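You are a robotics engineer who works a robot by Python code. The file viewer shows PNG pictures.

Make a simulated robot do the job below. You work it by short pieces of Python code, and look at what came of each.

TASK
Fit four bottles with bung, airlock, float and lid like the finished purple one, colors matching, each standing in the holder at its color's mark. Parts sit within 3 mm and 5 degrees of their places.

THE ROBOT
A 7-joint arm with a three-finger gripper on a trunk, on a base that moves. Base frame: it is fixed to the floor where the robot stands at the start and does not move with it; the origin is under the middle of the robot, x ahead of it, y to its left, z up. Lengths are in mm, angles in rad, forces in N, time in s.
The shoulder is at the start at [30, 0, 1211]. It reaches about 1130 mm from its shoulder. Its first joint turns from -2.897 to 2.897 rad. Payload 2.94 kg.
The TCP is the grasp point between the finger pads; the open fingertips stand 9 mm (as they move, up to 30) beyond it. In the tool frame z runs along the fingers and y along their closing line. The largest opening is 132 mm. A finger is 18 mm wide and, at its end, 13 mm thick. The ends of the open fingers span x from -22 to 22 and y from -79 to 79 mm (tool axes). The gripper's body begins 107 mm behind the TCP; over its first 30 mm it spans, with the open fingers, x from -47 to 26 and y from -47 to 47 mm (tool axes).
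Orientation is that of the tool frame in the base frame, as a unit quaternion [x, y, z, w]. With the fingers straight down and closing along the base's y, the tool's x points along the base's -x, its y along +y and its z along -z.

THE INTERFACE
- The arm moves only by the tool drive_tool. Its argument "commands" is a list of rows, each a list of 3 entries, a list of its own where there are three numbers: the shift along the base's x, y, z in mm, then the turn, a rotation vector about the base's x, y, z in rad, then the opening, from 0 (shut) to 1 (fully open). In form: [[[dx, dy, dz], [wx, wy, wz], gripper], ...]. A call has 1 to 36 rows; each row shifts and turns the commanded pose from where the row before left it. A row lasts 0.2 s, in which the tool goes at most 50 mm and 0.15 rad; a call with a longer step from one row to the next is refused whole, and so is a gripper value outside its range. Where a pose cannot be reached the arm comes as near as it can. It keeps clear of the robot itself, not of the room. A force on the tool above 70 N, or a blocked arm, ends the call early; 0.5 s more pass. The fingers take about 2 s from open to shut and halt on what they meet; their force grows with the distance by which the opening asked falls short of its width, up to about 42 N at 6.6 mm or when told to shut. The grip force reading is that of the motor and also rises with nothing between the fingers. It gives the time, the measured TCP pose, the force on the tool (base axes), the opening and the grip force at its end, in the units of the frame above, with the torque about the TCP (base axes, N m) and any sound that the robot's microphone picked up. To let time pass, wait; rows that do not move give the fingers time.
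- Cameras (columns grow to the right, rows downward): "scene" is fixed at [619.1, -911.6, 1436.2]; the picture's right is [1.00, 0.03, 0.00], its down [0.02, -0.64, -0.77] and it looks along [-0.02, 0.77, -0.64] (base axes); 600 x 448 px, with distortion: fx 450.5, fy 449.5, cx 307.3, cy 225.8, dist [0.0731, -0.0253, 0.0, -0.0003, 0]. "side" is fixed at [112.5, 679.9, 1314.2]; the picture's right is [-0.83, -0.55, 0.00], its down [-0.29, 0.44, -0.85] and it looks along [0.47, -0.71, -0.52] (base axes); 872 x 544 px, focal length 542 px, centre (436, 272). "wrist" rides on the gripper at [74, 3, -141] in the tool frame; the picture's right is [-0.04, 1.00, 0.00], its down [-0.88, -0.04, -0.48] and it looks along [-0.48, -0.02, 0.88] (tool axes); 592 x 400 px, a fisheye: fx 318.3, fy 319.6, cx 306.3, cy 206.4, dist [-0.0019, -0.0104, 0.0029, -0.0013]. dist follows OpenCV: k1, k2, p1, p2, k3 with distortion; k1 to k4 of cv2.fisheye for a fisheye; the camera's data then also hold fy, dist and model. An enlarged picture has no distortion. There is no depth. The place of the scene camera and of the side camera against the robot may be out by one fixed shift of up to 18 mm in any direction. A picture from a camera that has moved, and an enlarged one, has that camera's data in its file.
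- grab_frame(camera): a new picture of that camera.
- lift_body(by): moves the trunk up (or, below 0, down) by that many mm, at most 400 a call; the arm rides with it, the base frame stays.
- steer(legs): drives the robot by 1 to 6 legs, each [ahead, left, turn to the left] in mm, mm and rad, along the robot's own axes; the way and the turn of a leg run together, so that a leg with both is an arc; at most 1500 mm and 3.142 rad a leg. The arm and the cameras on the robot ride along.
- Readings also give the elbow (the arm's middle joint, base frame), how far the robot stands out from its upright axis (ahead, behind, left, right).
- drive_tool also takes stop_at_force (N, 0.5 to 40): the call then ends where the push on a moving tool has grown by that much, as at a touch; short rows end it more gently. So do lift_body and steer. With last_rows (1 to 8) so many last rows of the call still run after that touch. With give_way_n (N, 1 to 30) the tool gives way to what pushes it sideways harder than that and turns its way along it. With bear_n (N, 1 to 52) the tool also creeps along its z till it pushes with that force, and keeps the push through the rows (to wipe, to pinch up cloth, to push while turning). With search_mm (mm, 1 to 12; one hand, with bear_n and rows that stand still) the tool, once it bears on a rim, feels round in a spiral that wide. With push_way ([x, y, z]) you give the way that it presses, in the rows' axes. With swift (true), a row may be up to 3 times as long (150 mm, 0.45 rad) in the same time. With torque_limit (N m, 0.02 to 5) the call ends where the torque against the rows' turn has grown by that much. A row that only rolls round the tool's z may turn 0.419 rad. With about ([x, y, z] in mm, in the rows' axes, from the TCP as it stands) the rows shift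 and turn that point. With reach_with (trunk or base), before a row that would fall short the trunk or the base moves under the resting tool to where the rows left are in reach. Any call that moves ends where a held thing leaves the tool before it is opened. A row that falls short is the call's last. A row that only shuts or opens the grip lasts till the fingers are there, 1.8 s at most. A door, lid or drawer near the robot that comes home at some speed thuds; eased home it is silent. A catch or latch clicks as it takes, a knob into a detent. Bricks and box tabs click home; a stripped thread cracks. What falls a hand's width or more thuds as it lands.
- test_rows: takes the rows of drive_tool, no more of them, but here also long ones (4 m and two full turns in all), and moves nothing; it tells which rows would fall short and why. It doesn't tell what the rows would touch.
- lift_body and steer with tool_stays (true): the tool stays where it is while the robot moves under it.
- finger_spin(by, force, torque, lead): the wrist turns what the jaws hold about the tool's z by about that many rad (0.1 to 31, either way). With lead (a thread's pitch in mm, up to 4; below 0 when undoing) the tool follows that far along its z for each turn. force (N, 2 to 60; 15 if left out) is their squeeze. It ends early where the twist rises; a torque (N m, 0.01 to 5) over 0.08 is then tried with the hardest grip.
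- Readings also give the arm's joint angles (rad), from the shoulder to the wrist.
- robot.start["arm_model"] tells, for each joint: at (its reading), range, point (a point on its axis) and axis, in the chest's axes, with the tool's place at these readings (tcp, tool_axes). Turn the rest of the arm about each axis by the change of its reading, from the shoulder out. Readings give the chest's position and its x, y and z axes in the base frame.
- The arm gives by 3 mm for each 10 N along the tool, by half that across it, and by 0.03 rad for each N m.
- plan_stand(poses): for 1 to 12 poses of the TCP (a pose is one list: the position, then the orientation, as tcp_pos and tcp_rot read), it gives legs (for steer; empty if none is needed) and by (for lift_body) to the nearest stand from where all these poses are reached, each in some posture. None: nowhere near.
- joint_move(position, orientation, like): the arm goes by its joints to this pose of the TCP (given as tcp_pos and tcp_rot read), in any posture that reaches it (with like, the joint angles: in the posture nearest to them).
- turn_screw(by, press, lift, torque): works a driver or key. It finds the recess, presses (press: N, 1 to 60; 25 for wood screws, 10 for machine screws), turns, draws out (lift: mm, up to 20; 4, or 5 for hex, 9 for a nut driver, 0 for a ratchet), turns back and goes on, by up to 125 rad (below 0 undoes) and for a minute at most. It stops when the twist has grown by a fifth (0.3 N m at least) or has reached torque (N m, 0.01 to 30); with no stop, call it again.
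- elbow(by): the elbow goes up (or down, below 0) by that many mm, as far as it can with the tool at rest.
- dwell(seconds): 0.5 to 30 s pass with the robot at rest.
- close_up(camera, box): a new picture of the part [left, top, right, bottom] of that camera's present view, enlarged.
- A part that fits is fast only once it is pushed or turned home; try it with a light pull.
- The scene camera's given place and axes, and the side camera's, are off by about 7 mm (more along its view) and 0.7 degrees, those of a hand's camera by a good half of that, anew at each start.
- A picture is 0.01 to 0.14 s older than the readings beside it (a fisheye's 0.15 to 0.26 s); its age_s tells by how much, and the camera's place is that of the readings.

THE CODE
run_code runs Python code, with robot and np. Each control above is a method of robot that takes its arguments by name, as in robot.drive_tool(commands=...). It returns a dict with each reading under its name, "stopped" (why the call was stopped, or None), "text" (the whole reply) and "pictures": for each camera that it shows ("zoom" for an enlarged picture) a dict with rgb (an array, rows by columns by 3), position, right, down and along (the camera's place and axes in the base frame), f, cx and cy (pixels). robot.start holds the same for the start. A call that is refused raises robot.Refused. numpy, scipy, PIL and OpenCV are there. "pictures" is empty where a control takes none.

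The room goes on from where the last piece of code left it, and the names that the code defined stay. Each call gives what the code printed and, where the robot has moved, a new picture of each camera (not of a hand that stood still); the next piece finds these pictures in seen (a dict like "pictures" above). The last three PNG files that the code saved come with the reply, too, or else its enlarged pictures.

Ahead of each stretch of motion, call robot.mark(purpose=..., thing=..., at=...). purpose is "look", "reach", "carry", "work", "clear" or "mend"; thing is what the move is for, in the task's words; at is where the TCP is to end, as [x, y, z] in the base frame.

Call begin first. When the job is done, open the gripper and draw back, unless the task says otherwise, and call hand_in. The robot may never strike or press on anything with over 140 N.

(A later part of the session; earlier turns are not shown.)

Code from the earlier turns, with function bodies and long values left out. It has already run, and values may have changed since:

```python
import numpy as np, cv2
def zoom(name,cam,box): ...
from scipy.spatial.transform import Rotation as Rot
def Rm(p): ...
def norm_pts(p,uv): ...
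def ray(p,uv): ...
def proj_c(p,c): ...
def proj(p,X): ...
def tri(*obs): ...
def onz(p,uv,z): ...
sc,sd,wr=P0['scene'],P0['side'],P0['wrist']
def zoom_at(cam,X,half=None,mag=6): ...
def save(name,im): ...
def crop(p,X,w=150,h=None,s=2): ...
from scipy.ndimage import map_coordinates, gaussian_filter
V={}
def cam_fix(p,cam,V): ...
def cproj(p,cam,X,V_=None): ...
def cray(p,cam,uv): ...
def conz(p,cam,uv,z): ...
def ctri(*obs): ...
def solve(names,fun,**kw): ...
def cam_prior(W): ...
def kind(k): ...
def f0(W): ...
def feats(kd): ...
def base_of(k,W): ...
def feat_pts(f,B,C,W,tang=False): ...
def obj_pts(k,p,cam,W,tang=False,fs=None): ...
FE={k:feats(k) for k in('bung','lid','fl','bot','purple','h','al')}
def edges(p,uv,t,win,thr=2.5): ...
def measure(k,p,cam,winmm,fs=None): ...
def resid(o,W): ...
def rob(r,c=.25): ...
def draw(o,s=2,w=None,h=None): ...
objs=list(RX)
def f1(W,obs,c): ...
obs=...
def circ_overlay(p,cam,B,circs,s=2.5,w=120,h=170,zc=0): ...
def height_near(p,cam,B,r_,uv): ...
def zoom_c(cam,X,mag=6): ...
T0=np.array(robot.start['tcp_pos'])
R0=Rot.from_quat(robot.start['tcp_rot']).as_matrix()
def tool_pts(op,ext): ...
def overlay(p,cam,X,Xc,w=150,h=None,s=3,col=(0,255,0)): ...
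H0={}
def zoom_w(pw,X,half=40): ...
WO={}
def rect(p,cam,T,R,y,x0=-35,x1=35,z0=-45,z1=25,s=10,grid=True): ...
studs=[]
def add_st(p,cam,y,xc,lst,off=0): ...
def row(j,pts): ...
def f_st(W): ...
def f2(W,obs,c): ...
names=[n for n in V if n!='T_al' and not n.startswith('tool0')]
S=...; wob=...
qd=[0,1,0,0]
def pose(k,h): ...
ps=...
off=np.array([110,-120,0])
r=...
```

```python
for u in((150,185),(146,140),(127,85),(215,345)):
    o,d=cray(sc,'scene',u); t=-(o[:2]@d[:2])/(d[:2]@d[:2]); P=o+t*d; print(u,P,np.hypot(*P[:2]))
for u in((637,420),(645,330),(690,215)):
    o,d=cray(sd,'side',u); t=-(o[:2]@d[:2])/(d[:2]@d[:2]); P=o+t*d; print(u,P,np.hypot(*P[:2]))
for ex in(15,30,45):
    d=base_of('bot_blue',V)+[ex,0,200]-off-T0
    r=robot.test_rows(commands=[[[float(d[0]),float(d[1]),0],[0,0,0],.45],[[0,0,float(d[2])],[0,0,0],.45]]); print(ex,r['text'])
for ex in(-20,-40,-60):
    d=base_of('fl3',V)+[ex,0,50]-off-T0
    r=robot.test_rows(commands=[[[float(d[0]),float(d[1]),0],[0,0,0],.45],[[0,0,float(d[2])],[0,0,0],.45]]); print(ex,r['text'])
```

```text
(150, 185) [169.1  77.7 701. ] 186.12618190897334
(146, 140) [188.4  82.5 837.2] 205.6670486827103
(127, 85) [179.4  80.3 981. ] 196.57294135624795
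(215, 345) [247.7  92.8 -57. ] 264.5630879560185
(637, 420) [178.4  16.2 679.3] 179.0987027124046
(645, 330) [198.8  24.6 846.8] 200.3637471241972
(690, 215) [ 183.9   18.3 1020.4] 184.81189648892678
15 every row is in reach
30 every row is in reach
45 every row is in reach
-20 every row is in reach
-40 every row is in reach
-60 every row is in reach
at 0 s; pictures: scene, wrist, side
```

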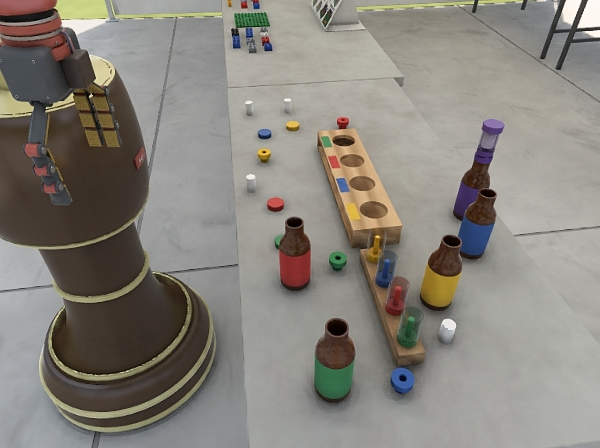

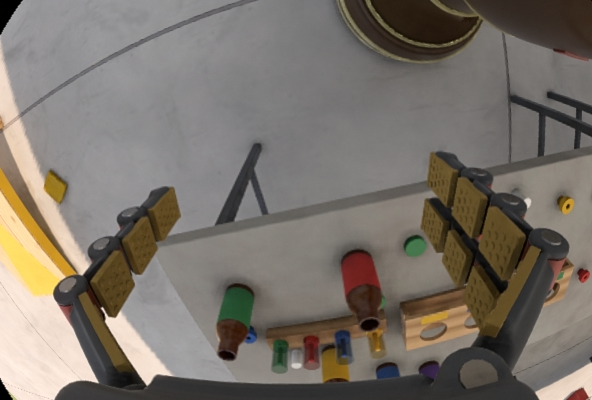

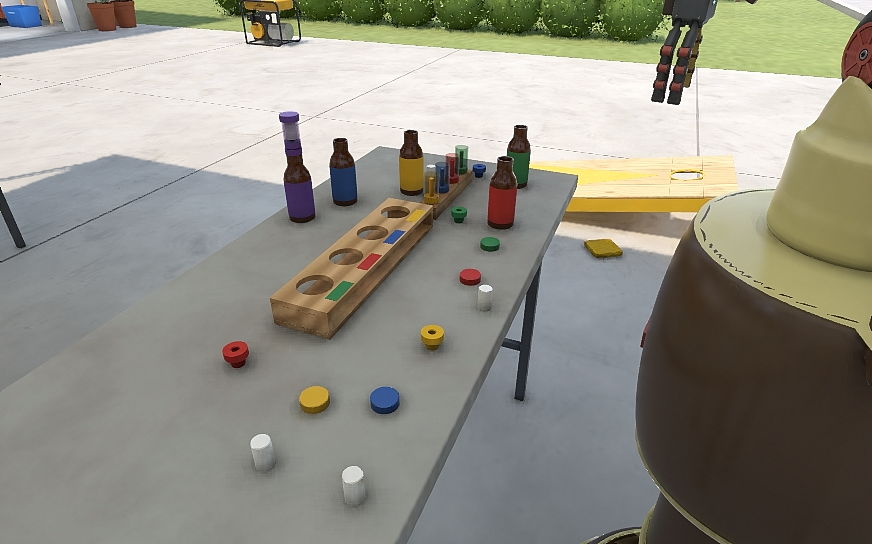

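```python
RD=Rot.from_quat([0,1,0,0])
LAST={'r':robot.start,'g':1.0}
LOG=[]
def keep(r,quiet=False):
    LAST['r']=r; LOG.append({k:v for k,v in r.items() if k not in('pictures','text')})
    if not quiet: print('t',r['t'],'tcp',r['tcp_pos'],r['tcp_rot'],'F',r['ft_force'],'M',r['wrist_torque'],'op',r['opening'],'gf',r['gripper_force'],'stopped',r['stopped'], [ (k,v) for k,v in r.items() if k not in robot.start and k!='pictures'])
    return r
def tcp(): return np.array(LAST['r']['tcp_pos'],float)
def dense(wps,rad):
    wps=[np.array(w,float) for w in wps]; pts=[wps[0]]
    rad=rad if hasattr(rad,'__len__') else [rad]*(len(wps)-2)
    for i in range(1,len(wps)-1):
        a,b,c=wps[i-1:i+2]; la,lc=np.linalg.norm(b-a),np.linalg.norm(c-b)
        r_=rad[i-1]; ra,rc=r_ if hasattr(r_,'__len__') else (r_,r_)
        ra=min(ra,la*(1 if i==1 else .5)); rc=min(rc,lc*(1 if i==len(wps)-2 else .5))
        p,q=b+(a-b)/la*ra,b+(c-b)/lc*rc
        for t in np.linspace(0,1,25): pts.append((1-t)**2*p+2*t*(1-t)*b+t*t*q)
    pts.append(wps[-1]); pts=np.array(pts)
    s=np.r_[0,np.cumsum(np.linalg.norm(np.diff(pts,axis=0),axis=1))]
    k=np.r_[True,np.diff(s)>1e-6]; return pts[k],s[k]
def sample(wps,rad=40,vmax=46,acc=13,dec=9):
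    pts,s=dense(wps,rad); L=s[-1]
    ss=np.linspace(0,L,600); sm=(ss[1:]+ss[:-1])/2
    v=np.minimum(vmax,np.minimum(np.sqrt(2*acc*sm),np.sqrt(2*dec*(L-sm))))
    tt=np.r_[0,np.cumsum(np.diff(ss)/v)]; n=max(1,int(np.ceil(tt[-1])))
    sk=np.interp(np.linspace(0,tt[-1],n+1),tt,ss)
    return np.c_[[np.interp(sk,s,pts[:,i]) for i in range(3)]].T
def mkrows(P,g=None,rot=None,gfrom=0.):
    n=len(P)-1; rows=[]; g0=LAST['g']; g=g0 if g is None else g
    w=np.zeros(3) if rot is None else np.array(rot,float)
    e=np.diff(.5-.5*np.cos(np.linspace(0,np.pi,n+1)))
    for i in range(n):
        rows.append([[float(x) for x in P[i+1]-P[i]],[float(x) for x in w*e[i]],float(g if i>=gfrom*n else g0)])
    return rows
def drive(rows,**kw):
    r=robot.drive_tool(commands=rows,**kw); LAST['g']=rows[-1][2]; return keep(r)
def mark(p,t,at): robot.mark(purpose=p,thing=t,at=[round(float(a),1) for a in at])
mark('reach','green bottle',T0+[115,-115,0])
r=keep(robot.steer(legs=[[115,-115,0]])); print(r['text'])
B=base_of('bot_green',V); goal=B+[0,0,151+45]
mark('reach','green bottle',goal)
P=sample([tcp(),goal+[0,0,60],goal],rad=[(120,55)])
rot=(RD*Rot.from_quat(LAST['r']['tcp_rot']).inv()).as_rotvec(); print(rot*1000,goal,len(P))
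r=drive(mkrows(P,56/132,rot)); print(r['text'])
```

```text
t 1.6 tcp [415.7, -508.2, 1072.5] [-0.001, 1.0, 0.0, 0.0] F [-0.5, -0.3, 0.6] M [0.02, 0.0, 0.02] op 131.9 gf 0.3 stopped None []
t: 1.6
tcp_pos: [415.7, -508.2, 1072.5]
tcp_rot: [-0.001, 1.0, 0.0, 0.0]
ft_force: [-0.5, -0.3, 0.6]
wrist_torque: [0.02, 0.0, 0.02]
opening: 131.9
gripper_force: 0.3
joint angles: [0.969, 0.047, 0.469, 1.852, 0.002, 0.771, -0.969]
elbow: [237.0, -244.7, 1605.9]
trunk travel left (down, up): [-275.0, 265.0]
robot x, y, heading: [118.1, -117.5, -0.007]
stands out: [365.0, 270.0, 273.0, 481.0]
chest position: [116.0, -116.4, 1209.7]
chest axes: [[1.0, -0.0014, -0.0011], [0.0014, 1.0, 0.0004], [0.0011, -0.0004, 1.0]]
[ 0.  0. -2.] [ 658.1 -535.2  954.8] 12
t 4.9 tcp [659.3, -536.7, 955.7] [0.002, 1.0, 0.0, 0.0] F [0.1, -0.8, 0.3] M [-0.02, -0.03, 0.01] op 56.1 gf 0.0 stopped None [("joints allow a turn about the tool's z of", [3.665, -2.269])]
t: 4.9
tcp_pos: [659.3, -536.7, 955.7]
tcp_rot: [0.002, 1.0, 0.0, 0.0]
ft_force: [0.1, -0.8, 0.3]
wrist_torque: [-0.02, -0.03, 0.01]
opening: 56.1
gripper_force: 0.0
joint angles: [0.688, 0.581, 0.417, 1.339, 0.0, 0.799, -0.684]
elbow: [404.1, -322.2, 1484.1]
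joints allow a turn about the tool's z of: [3.665, -2.269]
trunk travel left (down, up): [-275.0, 265.0]
robot x, y, heading: [117.8, -117.3, -0.007]
stands out: [612.0, 270.0, 270.0, 486.0]
chest position: [120.5, -119.0, 1209.9]
chest axes: [[1.0, -0.0014, -0.0045], [0.0014, 1.0, 0.0024], [0.0045, -0.0024, 1.0]]
at 5 s; pictures: scene, wrist, side
```

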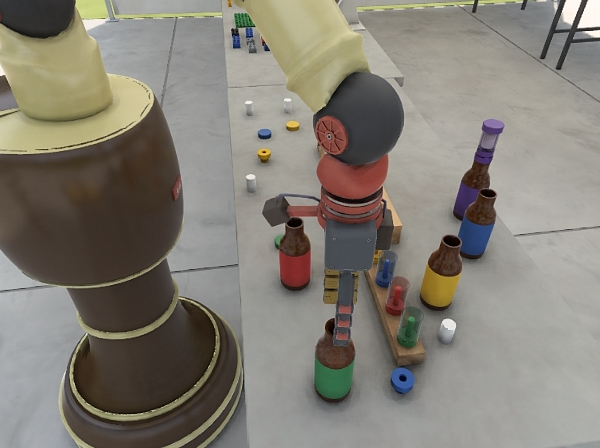

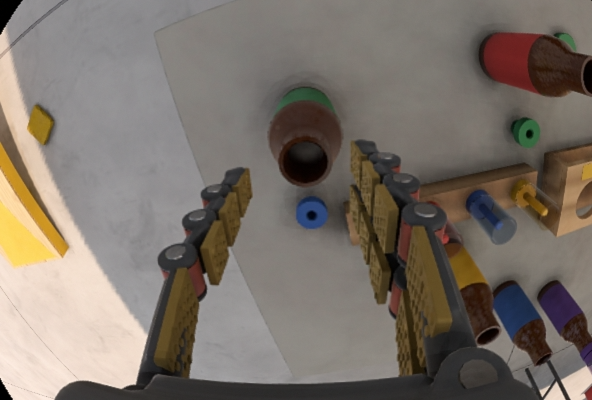

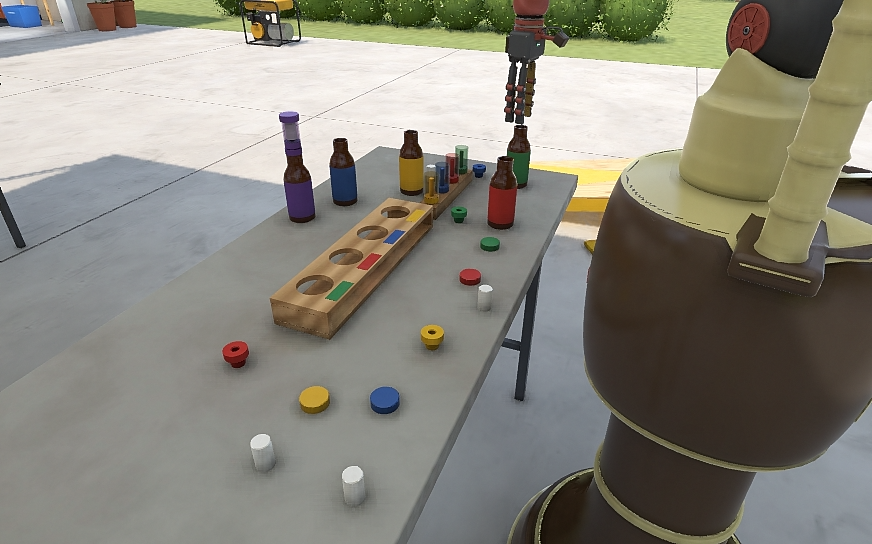

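```python
c0,Rc0=cam_fix(wr,'wrist',V)
HE_R=Rc0@R0            # tool -> camera rotation
HE_t=R0.T@(c0-T0)      # camera place in the tool frame
print(HE_t)
NP=[0]
def tool_of(pw):
    c,Rc=cam_fix(pw,'wrist',V); R=Rc.T@HE_R; return c-R@HE_t,R
def tiltv(R): return (Rot.from_matrix(R)*RD.inv()).as_rotvec()*1000
def wz(pw,k,mm=None):
    h=V['H_'+kind(k)]; kd=kind(k)
    lo,hi,r_={'bot':(10,h,32),'h':(h,h,33),'al':(32,h,19),'purple':(10,h,32)}.get(kd,(0,h,22))
    B=base_of(k,V); a=np.arange(0,6.28,.5)
    Xs=np.vstack([B+np.c_[r_*np.cos(a),r_*np.sin(a),z+0*a] for z in(lo,hi)])
    uv=cproj(pw,'wrist',Xs); c=(uv.min(0)+uv.max(0))/2; half=max(30,(uv.max(0)-uv.min(0)).max()/2+8)
    box=[max(0,c[0]-half),max(0,c[1]-half),min(592,c[0]+half),min(400,c[1]+half)]
    if box[2]-box[0]<20 or box[3]-box[1]<20: return None
    z=robot.close_up(camera='wrist',box=[float(round(b)) for b in box])['pictures']['zoom']; z['_id']=pw['_id']; return z
def new_wrist():
    pw=robot.grab_frame(camera='wrist')['pictures']['wrist']
    NP[0]+=1; i='P%d'%NP[0]; pw['_id']=i
    for a in('tx','ty','tz','wx','wy','wz'): V[i+'.'+a]=0.
    return pw
def locate(keys,show=True,init=None):
    pw=new_wrist(); i=pw['_id']; Tr,Rr=tool_of(pw)
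    if init is not None:
        for a,v in zip('xyz',init): V[i+'.t'+a]=v
    zs={k:wz(pw,k) for k in keys}; zs={k:z for k,z in zs.items() if z is not None}
    nm=[i+'.'+a for a in('tx','ty','tz','wx','wy','wz')]
    for win,c in((5,2),(2.5,.8),(1.2,.3),(.8,.15)):
        ob=[measure(k,z,'wrist',win) for k,z in zs.items()]
        r,S=solve(nm,lambda W:np.r_[np.concatenate([rob(resid(b,W),c) for b in ob]),[W[n]/5 for n in nm]],max_nfev=15)
    T,R=tool_of(pw)
    print('hand',T,'tilt',tiltv(R),'| reading',tcp(),tiltv(Rr),'| true-read',np.round(T-tcp(),2).tolist(),'sd',[round(float(S[n]),2) for n in nm],[(o['k'],int(o['ok'].sum()),round(float(np.median(abs(resid(o,V)))),2)) for o in ob])
    if show: save('w.png',np.hstack([draw(o,.55,260) for o in ob[:5]]))
    return pw,T,R,ob
pw,T,R,ob=locate(['bot_green','bung_blue','bot_red','bung_green','al_blue'])
CAL=[(pw,ob,tcp())]
z1=zoom_c('scene',T+[0,0,-15]); z2=zoom_c('side',T+[0,0,-15])
w2=zoom_w(pw,T+[0,28,-15],60); w1=zoom_w(pw,T+[0,-28,-15],60); w1['_id']=w2['_id']=pw['_id']
save('a.png',np.hstack([rect(z1,'scene',T,R,28.7,z0=-10,z1=40,x0=-30,x1=30,s=8),rect(w2,'wrist',T,R,28.7,z0=-10,z1=40,x0=-30,x1=30,s=8),rect(w1,'wrist',T,R,-28.7,z0=-10,z1=40,x0=-30,x1=30,s=8)]))
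save('b.png',np.hstack([overlay(z1,'scene',T+tool_pts(56,25)@R.T,T+[0,0,-15],150,200,2),overlay(z2,'side',T+tool_pts(56,25)@R.T,T+[0,0,-15],150,200,2)]))
```

```text
[  71.8    6.4 -140.7]
hand [ 661.5 -538.3  954.4] tilt [0.1 2.8 2.6] | reading [ 659.3 -536.7  955.7] [ 2.1 -0.1  1.7] | true-read [2.2, -1.64, -1.28] sd [0.08, 0.09, 0.05, 0.25, 0.29, 0.16] [('bot_green', 77, 0.21), ('bung_blue', 68, 0.13), ('bot_red', 59, 0.87), ('bung_green', 33, 0.39), ('al_blue', 31, 0.28)]
at 5 s; pictures: w.png, a.png, b.png
```

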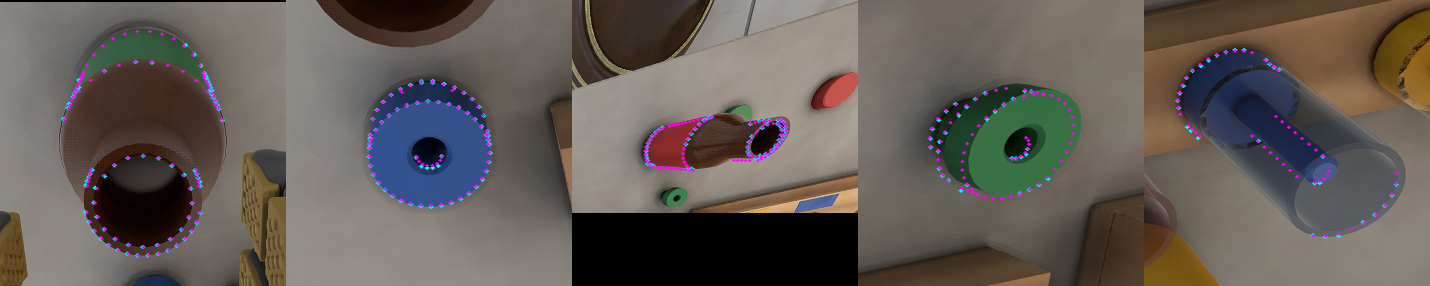

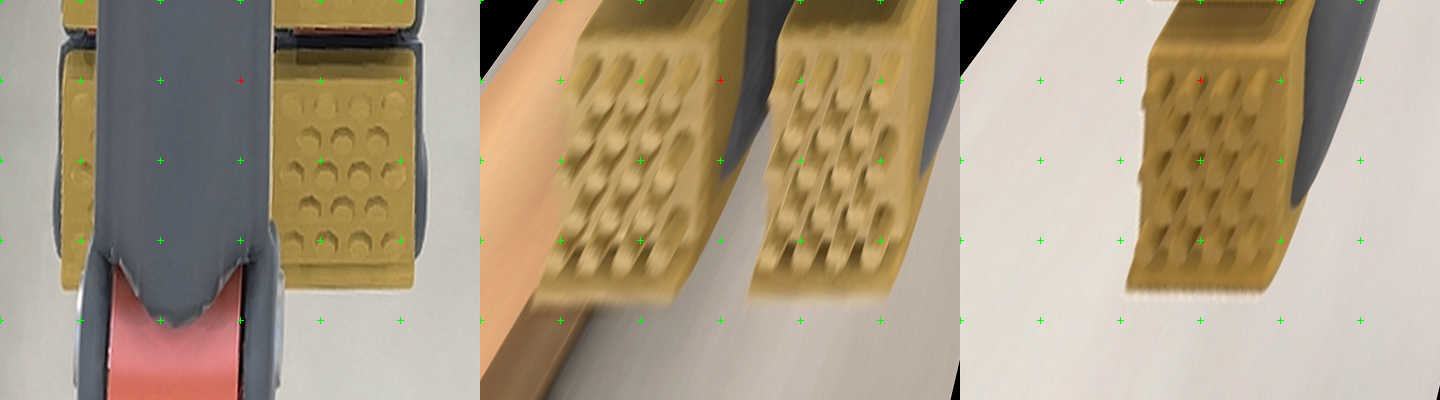

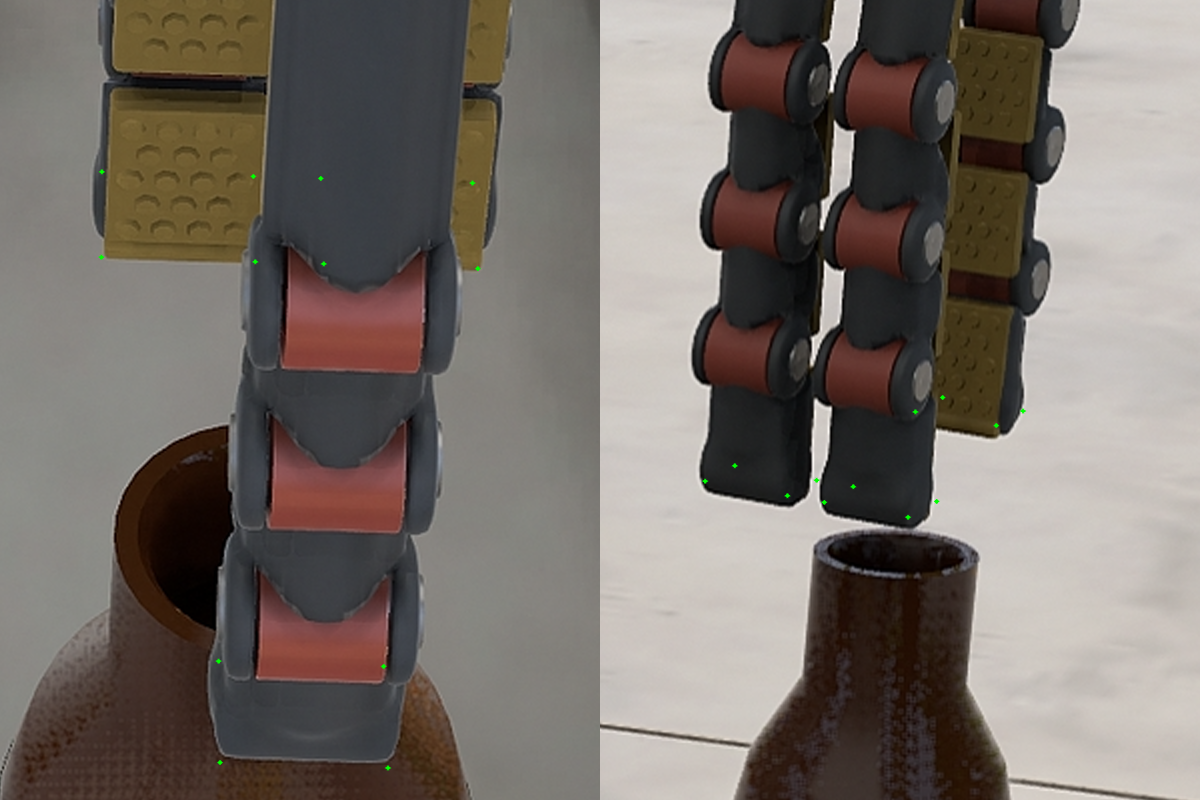

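```python
def coarse_shift(p,uv,t,rng):
    if '_g' not in p: p['_g']=gaussian_filter(np.sqrt(p['rgb'].astype(np.float32))*16,(0.8,0.8,0))
    if '_gx' not in p:
        g=gaussian_filter(p['_g'],(1,1,0)); p['_gx']=np.gradient(g,axis=1); p['_gy']=np.gradient(g,axis=0)
    n=np.c_[-t[:,1],t[:,0]]; st=max(1,int(rng/25)); d=np.arange(-int(rng),int(rng)+1,st)
    H,W=p['_gx'].shape[:2]
    U=np.round(uv[:,0,None,None]+d[None,None,:]+0*d[None,:,None]).astype(int); Vv=np.round(uv[:,1,None,None]+d[None,:,None]+0*d[None,None,:]).astype(int)
    U=U.clip(0,W-1); Vv=Vv.clip(0,H-1)
    G=np.linalg.norm(p['_gx'][Vv,U]*n[:,0,None,None,None]+p['_gy'][Vv,U]*n[:,1,None,None,None],axis=-1)
    Sx=np.minimum(G,7).sum(0); j,i=np.unravel_index(Sx.argmax(),Sx.shape)
    return np.array([d[i],d[j]],float)
def measure(k,p,cam,winmm,fs=None,coarse=0):
    uv,t,s=obj_pts(k,p,cam,V,True,fs)
    if coarse: uv=uv+coarse_shift(p,uv,t,coarse*s)
    m,n,ok=edges(p,uv,t,max(2.,winmm*s))
    return dict(k=k,p=p,cam=cam,m=m,n=n,ok=ok,s=s,fs=fs)
def locate(keys,show=True):
    pw=new_wrist(); i=pw['_id']; Tr,Rr=tool_of(pw)
    zs={k:wz(pw,k) for k in keys}; zs={k:z for k,z in zs.items() if z is not None}
    nm=[i+'.'+a for a in('tx','ty','tz','wx','wy','wz')]
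    for win,c,co in((1.5,1.5,7),(1.2,.5,3),(1.2,.3,0),(.8,.15,0)):
        ob=[measure(k,z,'wrist',win,coarse=co) for k,z in zs.items()]
        r,S=solve(nm,lambda W:np.r_[np.concatenate([rob(resid(b,W),c) for b in ob]),[W[n]/5 for n in nm]],max_nfev=25)
    T,R=tool_of(pw)
    print('hand',T,'tilt',tiltv(R),'| reading',tcp(),tiltv(Rr),'| true-read',np.round(T-tcp(),2).tolist(),'sd',[round(float(S[n]),2) for n in nm],[(o['k'],int(o['ok'].sum()),round(float(np.median(abs(resid(o,V)))),2)) for o in ob])
    if show: save('w.png',np.hstack([draw(o,.55,260) for o in ob[:5]]))
    return pw,T,R,ob
pw,T,R,ob=locate(['bot_green','bung_blue','bot_red','bung_green','al_blue','al_yellow'])
CAL=[(pw,ob,tcp())]
save('a.png',np.hstack([rect(z1,'scene',T,R,28.7,z0=-10,z1=40,x0=-30,x1=30,s=8),rect(z2,'side',T,R,-28.7,z0=-10,z1=40,x0=-30,x1=30,s=8),rect(w1,'wrist',*tool_of({**w1}),-28.7,z0=-10,z1=40,x0=-30,x1=30,s=8)]))
```

```text
hand [ 662.9 -538.3  951.7] tilt [1.  3.  0.4] | reading [ 659.3 -536.7  955.7] [ 2.1 -0.1  1.7] | true-read [3.56, -1.59, -3.98] sd [0.05, 0.05, 0.03, 0.14, 0.15, 0.1] [('bot_green', 97, 0.08), ('bung_blue', 69, 0.05), ('bot_red', 98, 0.12), ('bung_green', 69, 0.07), ('al_blue', 53, 0.13), ('al_yellow', 50, 0.16)]
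at 5 s; pictures: w.png, a.png
```

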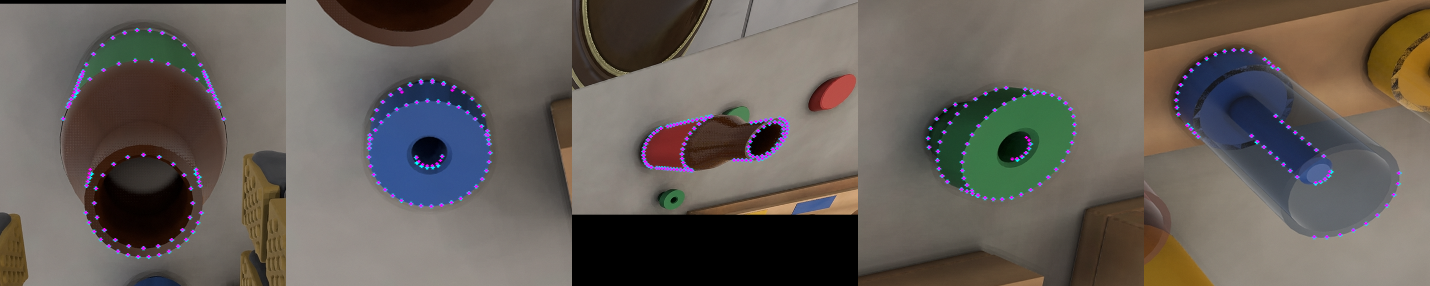

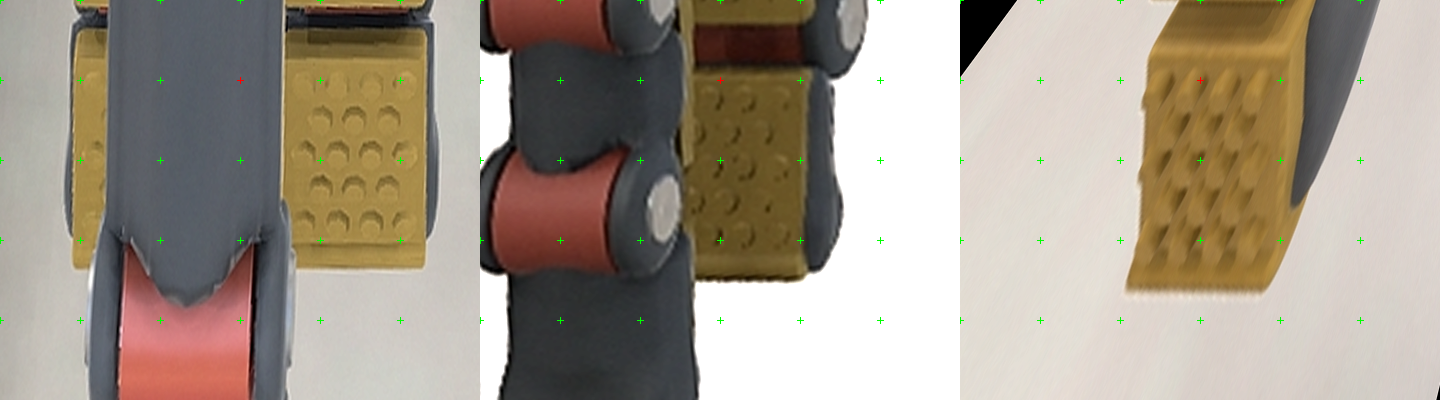

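```python
st2=[]
def add2(p,cam,T_,R_,y,xc,lst,off=0):
    for (i,j,u,v) in lst:
        P=T_+R_@np.array([(u-off)/8-30,y,v/8-10]); st2.append((p,cam,np.sign(y),xc,i,j,cproj(p,cam,P)[0],p['f']/np.linalg.norm(P-p['position'])))
add2(z1,'scene',T,R,28.7,1,row(1,[(320,120),(354,120),(388,120)])+row(2,[(303,154),(337,154),(371,154),(405,154)])+row(4,[(303,223),(337,223),(371,223),(405,223)]))
add2(z2,'side',T,R,-28.7,0,[(-.5,0,707,98),(.5,0,741,98),(1.5,0,775,98),(-.5,2,707,167),(.5,2,741,167),(1.5,2,775,167),(-.5,4,707,236),(.5,4,741,236)],480)
w2['_id']=w1['_id']=pw['_id']
add2(w2,'wrist',T,R,28.7,-1,row(1,[(604,105),(636,105),(670,105)])+row(3,[(595,180),(629,180),(663,180)]),480)
add2(w2,'wrist',T,R,28.7,1,row(1,[(812,105),(845,105),(880,105)])+row(3,[(805,181),(839,181),(872,181)]),480)
V.update(hh2=28.7,ext2=24.8,tilt2=4.)
def tool_W(pw,W):
    c0,Rc0=cam_fix(wr,'wrist',W); c,Rc=cam_fix(pw,'wrist',W); R=Rc.T@Rc0@R0
    return c-R@(R0.T@(c0-T0)),R
def f_st2(W):
    o=[]; T_,R_=tool_W(pw,W)
    for p,cam,sg,xc,i,j,uv,s in st2:
        d=(4-j)*W['pz']
        P=np.array([xc*W['xc']+i*W['px'],sg*(W['hh2']+d*W['tilt2']*.01),W['ext2']-5.7-d])
        o+=list((cproj(p,cam,T_+R_@P,W)[0]-uv)/s/.25)
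    return np.array(o)
names=[n for n in V if n!='T_al' and not n.startswith(('tool0','P1.'))]
r,S=solve(names,lambda W:np.r_[np.concatenate([rob(resid(b,W),.25)*.7 for b in wob+ob]),f2(W,obs,.25),f_st2(W)],max_nfev=10)
print(r.cost,{n:round(float(V[n]),2) for n in names if '.' not in n})
print({n:(round(float(V[n]),1),round(float(S[n]),1)) for n in names if n.split('.')[0] in('scene','side','wrist','shift')})
print(np.round(f_st(V)*.25,1)); print(np.round(f_st2(V)*.25,1))
for o in wob+ob:
    e=resid(o,V); print(o['k'],len(e),round(float(np.median(abs(e))),2),end='; ')
c0,Rc0=cam_fix(wr,'wrist',V); HE_R=Rc0@R0; HE_t=R0.T@(c0-T0)
T,R=tool_of(pw); print(HE_t,T,tiltv(R),T-tcp(),base_of('bot_green',V))
```

```text
345.4766162117904 {'zt': 758.74, 'H_bot': 151.29, 'H_bung': 28.17, 'H_lid': 13.14, 'H_fl': 40.27, 'H_h': 52.32, 'H_al': 96.83, 'H_purple': 233.64, 'R_bung': 17.52, 'T_bung': 12.02, 'Rch': 3.84, 'Rplug': 10.19, 'R_lid': 19.75, 'R_fl': 11.58, 'R_bot': 29.44, 'Zl0': 15.14, 'Zl1': 94.88, 'R_neck': 16.44, 'R_mouth': 13.7, 'R_h': 30.55, 'R_al': 16.69, 'Z_al': 31.98, 'R_pipe': 4.79, 'Z_pipe': 86.81, 'px': 4.24, 'pz': 4.21, 'hh': 66.5, 'tilt': 4.52, 'xc': 13.18, 'ext0': 5.03, 'hh2': 29.07, 'ext2': 25.74, 'tilt2': 1.61}
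{'scene.wx': (12.3, 0.1), 'scene.wy': (-0.6, 0.5), 'scene.wz': (7.3, 0.4), 'scene.tx': (2.0, 2.9), 'scene.ty': (1.3, 3.3), 'scene.tz': (-2.1, 5.2), 'side.wx': (1.4, 0.1), 'side.wy': (-7.3, 0.5), 'side.wz': (4.8, 0.3), 'side.tx': (0.7, 2.9), 'side.ty': (2.1, 3.3), 'side.tz': (2.4, 5.4), 'wrist.wx': (-6.9, 0.2), 'wrist.wy': (-3.9, 0.4), 'wrist.wz': (0.7, 0.6), 'wrist.tx': (1.7, 0.1), 'wrist.ty': (0.6, 1.2), 'wrist.tz': (2.1, 2.2), 'shift.x': (6.3, 3.0), 'shift.y': (-6.8, 3.6), 'shift.z': (-14.0, 3.7)}
[-0.1 -0.  -0.  -0.  -0.  -0.   0.  -0.   0.   0.   0.   0.   0.1  0.   0.   0.   0.1  0.1  0.1  0.1  0.1  0.1  0.1  0.1 -0.2 -0.  -0.3 -0.  -0.3 -0.  -0.3
 -0.  -0.2  0.  -0.2  0.  -0.2  0.  -0.2  0.  -0.1  0.  -0.2  0.  -0.2  0.  -0.2  0.   0.1  0.1  0.1  0.1  0.1  0.2  0.1  0.2  0.1  0.2  0.1  0.1  0.2 -0.2
  0.2 -0.2  0.2 -0.2  0.2 -0.1  0.2 -0.2  0.2 -0.3  0.1 -0.1  0.  -0.   0.  -0.2  0.  -0.2  0.  -0.2  0.  -0.2  0.  -0.1  0.1 -0.1  0.1 -0.   0.2 -0.  -0.1
  0.2 -0.1  0.1  0.  -0.  -0.   0.  -0.   0.   0.1 -0.  -0.1 -0.  -0.1 -0. ]
[ 0.2  0.2  0.3  0.2  0.3  0.2  0.2  0.2  0.3  0.2  0.3  0.2  0.3  0.2  0.2  0.2  0.3  0.2  0.3  0.2  0.3  0.2  0.2  0.2  0.2  0.2  0.2  0.2  0.2 -0.   0.2
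 -0.   0.2 -0.   0.2 -0.2  0.2 -0.2  0.   0.1  0.1  0.   0.   0.2  0.1 -0.3  0.1 -0.2  0.1 -0.1  0.   0.5  0.   0.5  0.   0.8  0.1  0.2  0.1  0.3  0.1  0.2]
bot_red 97 0.09; bot_green 97 0.05; lid_green 46 0.06; bung_yellow 71 0.08; h_yellow 40 0.04; al_green 53 0.15; al_red 53 0.11; al_blue 53 0.13; bung_red 69 0.08; bot_green 97 0.19; bung_blue 69 0.06; bot_red 98 0.19; bung_green 69 0.07; al_blue 53 0.11; al_yellow 50 0.18; [  71.6    6.3 -140.5] [ 662.3 -537.8  952.5] [-2.3  1.7 -1. ] [ 3.  -1.1 -3.2] [ 658.2 -535.2  758.7]
at 5 s; pictures: none, as the robot has not moved
```

```python
for c in('scene','side','wrist'):
    for a in('fx','fy','cx','cy'): V[c+'.'+a]=0.
def proj_k(p,cam,c,W):
    c=np.array(c); c[:,0]=c[:,0]*(1+W[cam+'.fx']*1e-3)+c[:,2]*W[cam+'.cx']*1e-3; c[:,1]=c[:,1]*(1+W[cam+'.fy']*1e-3)+c[:,2]*W[cam+'.cy']*1e-3
    return proj_c(p,c)
def cproj(p,cam,X,V_=None):
    W=V_ or V; c,R=cam_fix(p,cam,W); return proj_k(p,cam,(np.atleast_2d(X)-c)@R.T,W)
def cray(p,cam,uv):
    c,R=cam_fix(p,cam,V); d=norm_pts(p,uv)[0]
    d[0]=(d[0]-d[2]*V[cam+'.cx']*1e-3)/(1+V[cam+'.fx']*1e-3); d[1]=(d[1]-d[2]*V[cam+'.cy']*1e-3)/(1+V[cam+'.fy']*1e-3)
    return c,(d/np.linalg.norm(d))@R
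def obj_rot(k,W):
    if k+'.ax' in W: return cv2.Rodrigues(np.array([W[k+'.ax'],W[k+'.ay'],0.])*1e-3)[0]
    return None
def obj_pts(k,p,cam,W,tang=False,fs=None):
    C,R=cam_fix(p,cam,W); B=base_of(k,W); Q=obj_rot(k,W)
    Cl=C-B if Q is None else Q.T@(C-B)
    o=[feat_pts(f,np.zeros(3),Cl,W,True) for f in (fs or FE[kind(k)])]
    X=np.vstack([a for a,b in o]); X=(X if Q is None else X@Q.T)+B; uv=proj_k(p,cam,(X-C)@R.T,W)
    if not tang: return uv
    T=np.vstack([b for a,b in o]); T=T if Q is None else T@Q.T
    t=proj_k(p,cam,(X+.1*T-C)@R.T,W)-uv; t/=np.linalg.norm(t,axis=1)[:,None]
    return uv,t,p['f']/np.linalg.norm(X.mean(0)-C)
intr=[c+'.'+a for c in('scene','side','wrist') for a in('fx','fy','cx','cy')]
names=[n for n in V if n!='T_al' and not n.startswith(('tool0','P1.'))]
Vbak=dict(V)
r,S=solve(names,lambda W:np.r_[np.concatenate([rob(resid(b,W),.25)*.7 for b in wob+ob]),f2(W,obs,.25),f_st2(W),[W[n]/5 for n in intr]],max_nfev=12)
print(r.cost,{n:round(float(V[n]),2) for n in names if '.' not in n})
print({n:(round(float(V[n]),1),round(float(S[n]),1)) for n in names if n.split('.')[0] in('scene','side','wrist','shift')})
print(np.round(f_st(V)*.25,1)); print(np.round(f_st2(V)*.25,1))
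for o in wob+ob:
    e=resid(o,V); print(o['k'],len(e),round(float(np.median(abs(e))),2),end='; ')
c0,Rc0=cam_fix(wr,'wrist',V); HE_R=Rc0@R0; HE_t=R0.T@(c0-T0)
T,R=tool_of(pw); print(HE_t,T,tiltv(R),T-tcp(),base_of('bot_green',V))
```

```text
313.6647365629323 {'zt': 758.8, 'H_bot': 151.16, 'H_bung': 28.16, 'H_lid': 13.13, 'H_fl': 40.29, 'H_h': 52.26, 'H_al': 96.79, 'H_purple': 233.51, 'R_bung': 17.5, 'T_bung': 12.01, 'Rch': 3.84, 'Rplug': 10.17, 'R_lid': 19.74, 'R_fl': 11.57, 'R_bot': 29.41, 'Zl0': 15.11, 'Zl1': 94.79, 'R_neck': 16.43, 'R_mouth': 13.68, 'R_h': 30.54, 'R_al': 16.69, 'Z_al': 32.05, 'R_pipe': 4.79, 'Z_pipe': 86.78, 'px': 4.23, 'pz': 4.21, 'hh': 65.95, 'tilt': 4.25, 'xc': 13.14, 'ext0': 4.6, 'hh2': 28.9, 'ext2': 25.37, 'tilt2': 1.5}
{'scene.wx': (8.0, 1.4), 'scene.wy': (1.3, 1.1), 'scene.wz': (6.9, 0.5), 'scene.tx': (1.3, 2.9), 'scene.ty': (1.6, 3.3), 'scene.tz': (-3.5, 5.3), 'side.wx': (-0.3, 1.6), 'side.wy': (-9.2, 1.0), 'side.wz': (4.3, 0.4), 'side.tx': (-0.2, 2.9), 'side.ty': (2.0, 3.3), 'side.tz': (2.5, 5.4), 'wrist.wx': (-6.7, 1.1), 'wrist.wy': (-3.6, 0.5), 'wrist.wz': (-0.3, 0.6), 'wrist.tx': (1.8, 0.1), 'wrist.ty': (0.7, 1.2), 'wrist.tz': (2.8, 2.2), 'shift.x': (6.7, 3.0), 'shift.y': (-7.5, 3.6), 'shift.z': (-13.4, 3.8), 'scene.fx': (2.0, 1.5), 'scene.fy': (2.9, 1.2), 'scene.cx': (-3.1, 1.0), 'scene.cy': (-4.6, 2.5), 'side.fx': (0.6, 1.4), 'side.fy': (1.0, 1.8), 'side.cx': (1.5, 1.0), 'side.cy': (-2.1, 2.3), 'wrist.fx': (0.4, 2.0), 'wrist.fy': (-0.6, 1.4), 'wrist.cx': (0.3, 0.6), 'wrist.cy': (-0.6, 2.1)}
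[-0.1 -0.  -0.  -0.  -0.  -0.   0.1 -0.   0.  -0.  -0.  -0.   0.1 -0.   0.1 -0.   0.  -0.   0.1 -0.   0.1 -0.   0.1 -0.  -0.1 -0.  -0.1 -0.  -0.1 -0.  -0.1
 -0.  -0.1 -0.  -0.  -0.  -0.  -0.  -0.  -0.   0.   0.  -0.   0.  -0.   0.  -0.1  0.   0.1  0.2  0.   0.2  0.   0.2  0.   0.2  0.   0.2  0.   0.1  0.1 -0.2
  0.1 -0.3  0.1 -0.3  0.1 -0.2  0.1 -0.3  0.1 -0.4  0.1  0.1  0.   0.1  0.  -0.1  0.1 -0.1  0.1 -0.1  0.  -0.1  0.1 -0.1  0.1  0.   0.2  0.1  0.2  0.  -0.1
  0.2 -0.1  0.1  0.1 -0.   0.   0.   0.   0.   0.1 -0.  -0.  -0.  -0.  -0. ]
[ 0.1  0.2  0.1  0.2  0.2  0.2  0.1  0.2  0.1  0.2  0.2  0.2  0.2  0.2  0.1  0.2  0.1  0.2  0.2  0.2  0.2  0.2  0.2  0.1  0.2  0.1  0.2  0.1  0.2 -0.1  0.2
 -0.1  0.2 -0.1  0.2 -0.3  0.2 -0.3  0.1  0.1  0.1 -0.   0.   0.1  0.1 -0.3  0.1 -0.3  0.1 -0.2  0.   0.4  0.   0.4 -0.   0.6  0.1  0.   0.1  0.1  0.1  0.1]
bot_red 97 0.08; bot_green 97 0.06; lid_green 46 0.07; bung_yellow 71 0.05; h_yellow 40 0.04; al_green 53 0.08; al_red 53 0.09; al_blue 53 0.13; bung_red 69 0.06; bot_green 97 0.08; bung_blue 69 0.04; bot_red 98 0.11; bung_green 69 0.06; al_blue 53 0.07; al_yellow 50 0.17; [  71.2    6.4 -139.9] [ 662.5 -538.3  952.3] [-0.1  2.9 -0.1] [ 3.2 -1.6 -3.4] [ 658.6 -535.5  758.8]
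at 5 s; pictures: none, as the robot has not moved
```

```python
EXT=25.5
LAST['T']=T.copy(); LAST['R']=R.copy()
TR=[]  # (true, reading, commanded sum)
CMD=[np.zeros(3)]
def go(wps,g=None,rot=None,rad=40,vmax=46,acc=13,dec=9,gfrom=0.,tail=[],**kw):
    P=sample([LAST['T']]+list(wps),rad,vmax,acc,dec)
    r0=tcp(); r=drive(mkrows(P,g,rot,gfrom)+tail,**kw)
    d=P[-1]-P[0]+sum((np.array(t[0]) for t in tail),np.zeros(3))
    if r['stopped']: d=tcp()-r0
    LAST['T']=LAST['T']+d; CMD[0]=CMD[0]+d
    return r
def fix(keys,show=True):
    pw,T,R,ob=locate(keys,show)
    print('   true - expected',np.round(T-LAST['T'],2).tolist())
    TR.append((T.copy(),tcp(),CMD[0].copy(),LAST['T'].copy()))
    LAST['T']=T.copy(); LAST['R']=R.copy(); LAST['pw']=pw
    return pw,T,R,ob
TR.append((T.copy(),tcp(),CMD[0].copy(),T.copy()))
B=base_of('bot_green',V); goal=B+[0,0,V['H_bot']-21+EXT]
mark('reach','green bottle',goal)
r=go([goal+[0,0,18],goal],rad=12,rot=-tiltv(R)/1000,dec=6)
pw,T,R,ob=fix(['bot_green','bot_red','bung_green','al_blue','al_yellow','lid_green'])
print(goal-T)
```

```text
t 6.1 tcp [655.7, -534.3, 916.5] [0.002, 1.0, 0.0, 0.0] F [-0.2, -0.3, -0.3] M [0.0, -0.01, 0.0] op 56.1 gf 0.0 stopped None [("joints allow a turn about the tool's z of", [3.665, -2.269])]
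hand [ 656.9 -534.6  916.7] tilt [ 1.3  2.8 -0.2] | reading [ 655.7 -534.3  916.5] [3.4 3.8 1.4] | true-read [1.18, -0.3, 0.22] sd [0.04, 0.04, 0.05, 0.14, 0.17, 0.09] [('bot_green', 96, 0.06), ('bot_red', 66, 0.06), ('bung_green', 70, 0.09), ('al_blue', 53, 0.05), ('al_yellow', 53, 0.22), ('lid_green', 33, 0.23)]
   true - expected [-1.76, 0.91, 2.26]
[ 1.8 -0.9 -2.3]
at 6 s; pictures: scene, wrist, side, w.png
```

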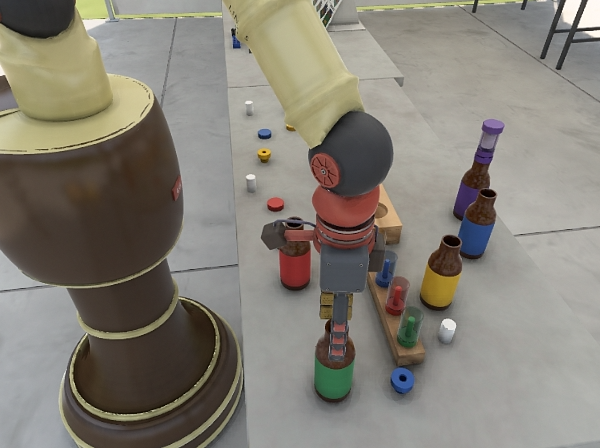

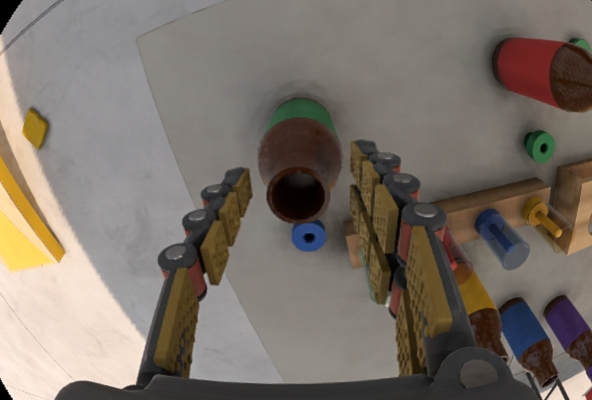

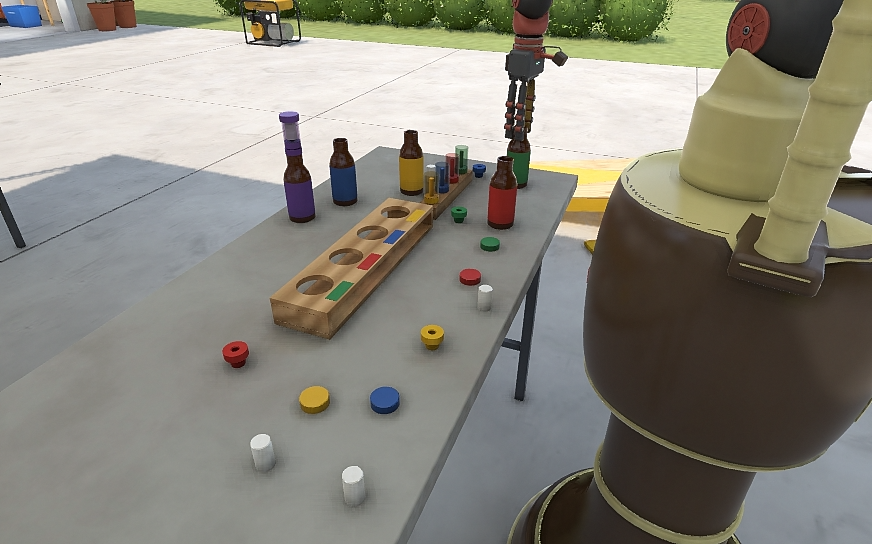

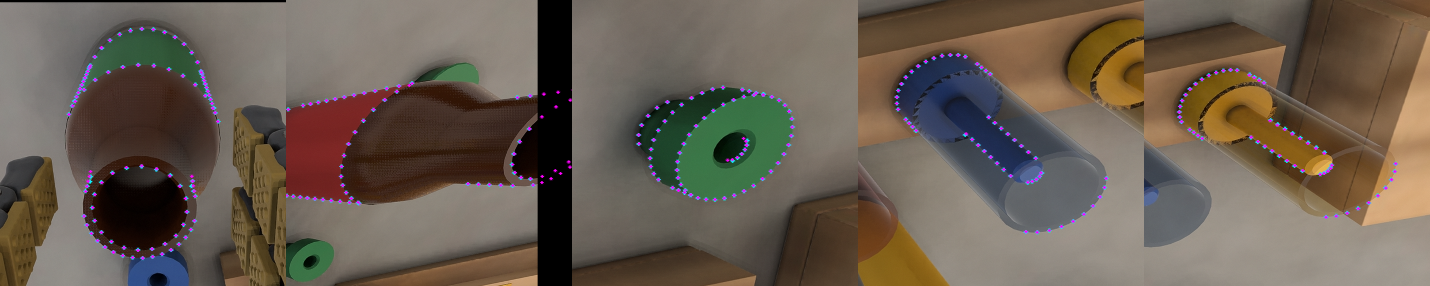

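```python
r=robot.grab_frame(camera='wrist'); print(r['text']); print({k:v for k,v in r.items() if k not in('pictures','text')})
def given_tool(p):
    q={k:v for k,v in p.items() if k!='_id'}; T_,R_=tool_of(q); return T_,tiltv(R_)
print(given_tool(CAL[0][0]),given_tool(pw),given_tool(r['pictures']['wrist']))
print(given_tool(LAST['r']['pictures']['wrist']))
for l in LOG: print(l['t'],l['tcp_pos'],l['joint angles'],l['chest position'],l['chest axes'][2])
AM=robot.start['arm_model']
def fk(l):
    M=np.eye(3); t=np.zeros(3)
    for q,q0,pt,ax in zip(l['joint angles'],AM['at'],AM['point'],AM['axis']):
        ax=np.array(ax)/np.linalg.norm(ax); Q=Rot.from_rotvec(ax*(q-q0)).as_matrix(); pt=np.array(pt)
        t=t+M@(pt-Q@pt); M=M@Q
    return M@np.array(AM['tcp'])+t
for l in [robot.start]+LOG:
    C=np.array(l['chest axes']).T; print(fk(l),C@fk(l)+l['chest position']-np.array(l['tcp_pos']))
```

```text
taken
{'stopped': None, 'taken': ''}
(array([ 659. , -536.5,  954.1]), array([ 2.1, -0.1,  1.7])) (array([ 654.4, -535. ,  915.1]), array([3.4, 3.8, 1.4])) (array([ 654.4, -535. ,  915.1]), array([3.4, 3.8, 1.4]))
Traceback (most recent call last):
  File "code23", line 6, in <module>
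    print(given_tool(LAST['r']['pictures']['wrist']))
                     ~~~~~~~~~~~~~~~~~~~~~^^^^^^^^^
KeyError: 'wrist'
at 6 s; pictures: none, as the robot has not moved
```

```python
for l in LOG: print(l['t'],l['tcp_pos'],l['joint angles'],l['chest position'],l['chest axes'][2])
AM=robot.start['arm_model']
def fk(l):
    M=np.eye(3); t=np.zeros(3)
    for q,q0,pt,ax in zip(l['joint angles'],AM['at'],AM['point'],AM['axis']):
        ax=np.array(ax)/np.linalg.norm(ax); Q=Rot.from_rotvec(ax*(q-q0)).as_matrix(); pt=np.array(pt)
        t=t+M@(pt-Q@pt); M=M@Q
    return M@np.array(AM['tcp'])+t
for l in [robot.start]+LOG:
    C=np.array(l['chest axes']).T; print(fk(l),C@fk(l)+l['chest position']-np.array(l['tcp_pos']))
z1=zoom_c('scene',T+[0,0,-15]); z2=zoom_c('side',T+[0,0,-15])
save('a.png',np.hstack([rect(z1,'scene',T,R,28.9,z0=-10,z1=40,x0=-30,x1=30,s=8),rect(z2,'side',T,R,-28.9,z0=-10,z1=40,x0=-30,x1=30,s=8)]))
```

```text
1.6 [415.7, -508.2, 1072.5] [0.969, 0.047, 0.469, 1.852, 0.002, 0.771, -0.969] [116.0, -116.4, 1209.7] [0.0011, -0.0004, 1.0]
4.9 [659.3, -536.7, 955.7] [0.688, 0.581, 0.417, 1.339, 0.0, 0.799, -0.684] [120.5, -119.0, 1209.9] [0.0045, -0.0024, 1.0]
6.1 [655.7, -534.3, 916.5] [0.688, 0.618, 0.445, 1.337, 0.0, 0.738, -0.686] [120.7, -119.2, 1209.8] [0.0047, -0.0025, 1.0]
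[ 298.8 -391.5 -136.2] [-1.4  1.   4. ]
[ 297.2 -390.2 -134.5] [-3.2  1.2  2.2]
[ 538.3 -418.1 -248. ] [-2.2 -0.5  2.7]
[ 534.3 -414.7 -286.6] [-2.7  0.3  3.1]
at 6 s; pictures: a.png
```

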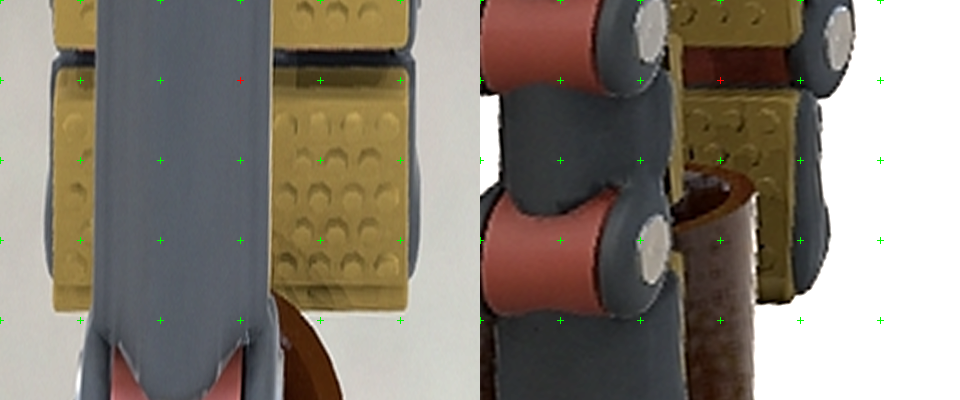

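```python
save('a.png',np.hstack([draw(ob[0],1.3,280),draw(ob[2],1.3,280)]))
save('b.png',np.hstack([draw(ob[3],1.3,280),draw(ob[4],1.3,280)]))
for o in ob: print({a:b for a,b in o['p'].items() if a in('f','cx','cy','position','age_s')})
print({n:round(V[n],2) for n in V if n.startswith(pw['_id'])})
```

```text
{'position': array([ 581.8, -530.9, 1057.4]), 'f': 1024.0, 'cx': 320.5, 'cy': 406.1, 'age_s': 0.19}
{'position': array([ 581.8, -530.9, 1057.4]), 'f': 582.2, 'cx': -370.3, 'cy': 664.6, 'age_s': 0.19}
{'position': array([ 581.8, -530.9, 1057.4]), 'f': 1498.9, 'cx': -1093.8, 'cy': 661.1, 'age_s': 0.19}
{'position': array([ 581.8, -530.9, 1057.4]), 'f': 1403.7, 'cx': -742.7, 'cy': 92.6, 'age_s': 0.19}
{'position': array([ 581.8, -530.9, 1057.4]), 'f': 1169.5, 'cx': -874.9, 'cy': 185.1, 'age_s': 0.19}
{'position': array([ 581.8, -530.9, 1057.4]), 'f': 1129.6, 'cx': -1172.6, 'cy': 1133.6, 'age_s': 0.19}
{'P3.tx': np.float64(2.31), 'P3.ty': np.float64(0.8), 'P3.tz': np.float64(1.57), 'P3.wx': np.float64(1.07), 'P3.wy': np.float64(2.53), 'P3.wz': np.float64(-0.45)}
at 6 s; pictures: a.png, b.png
```

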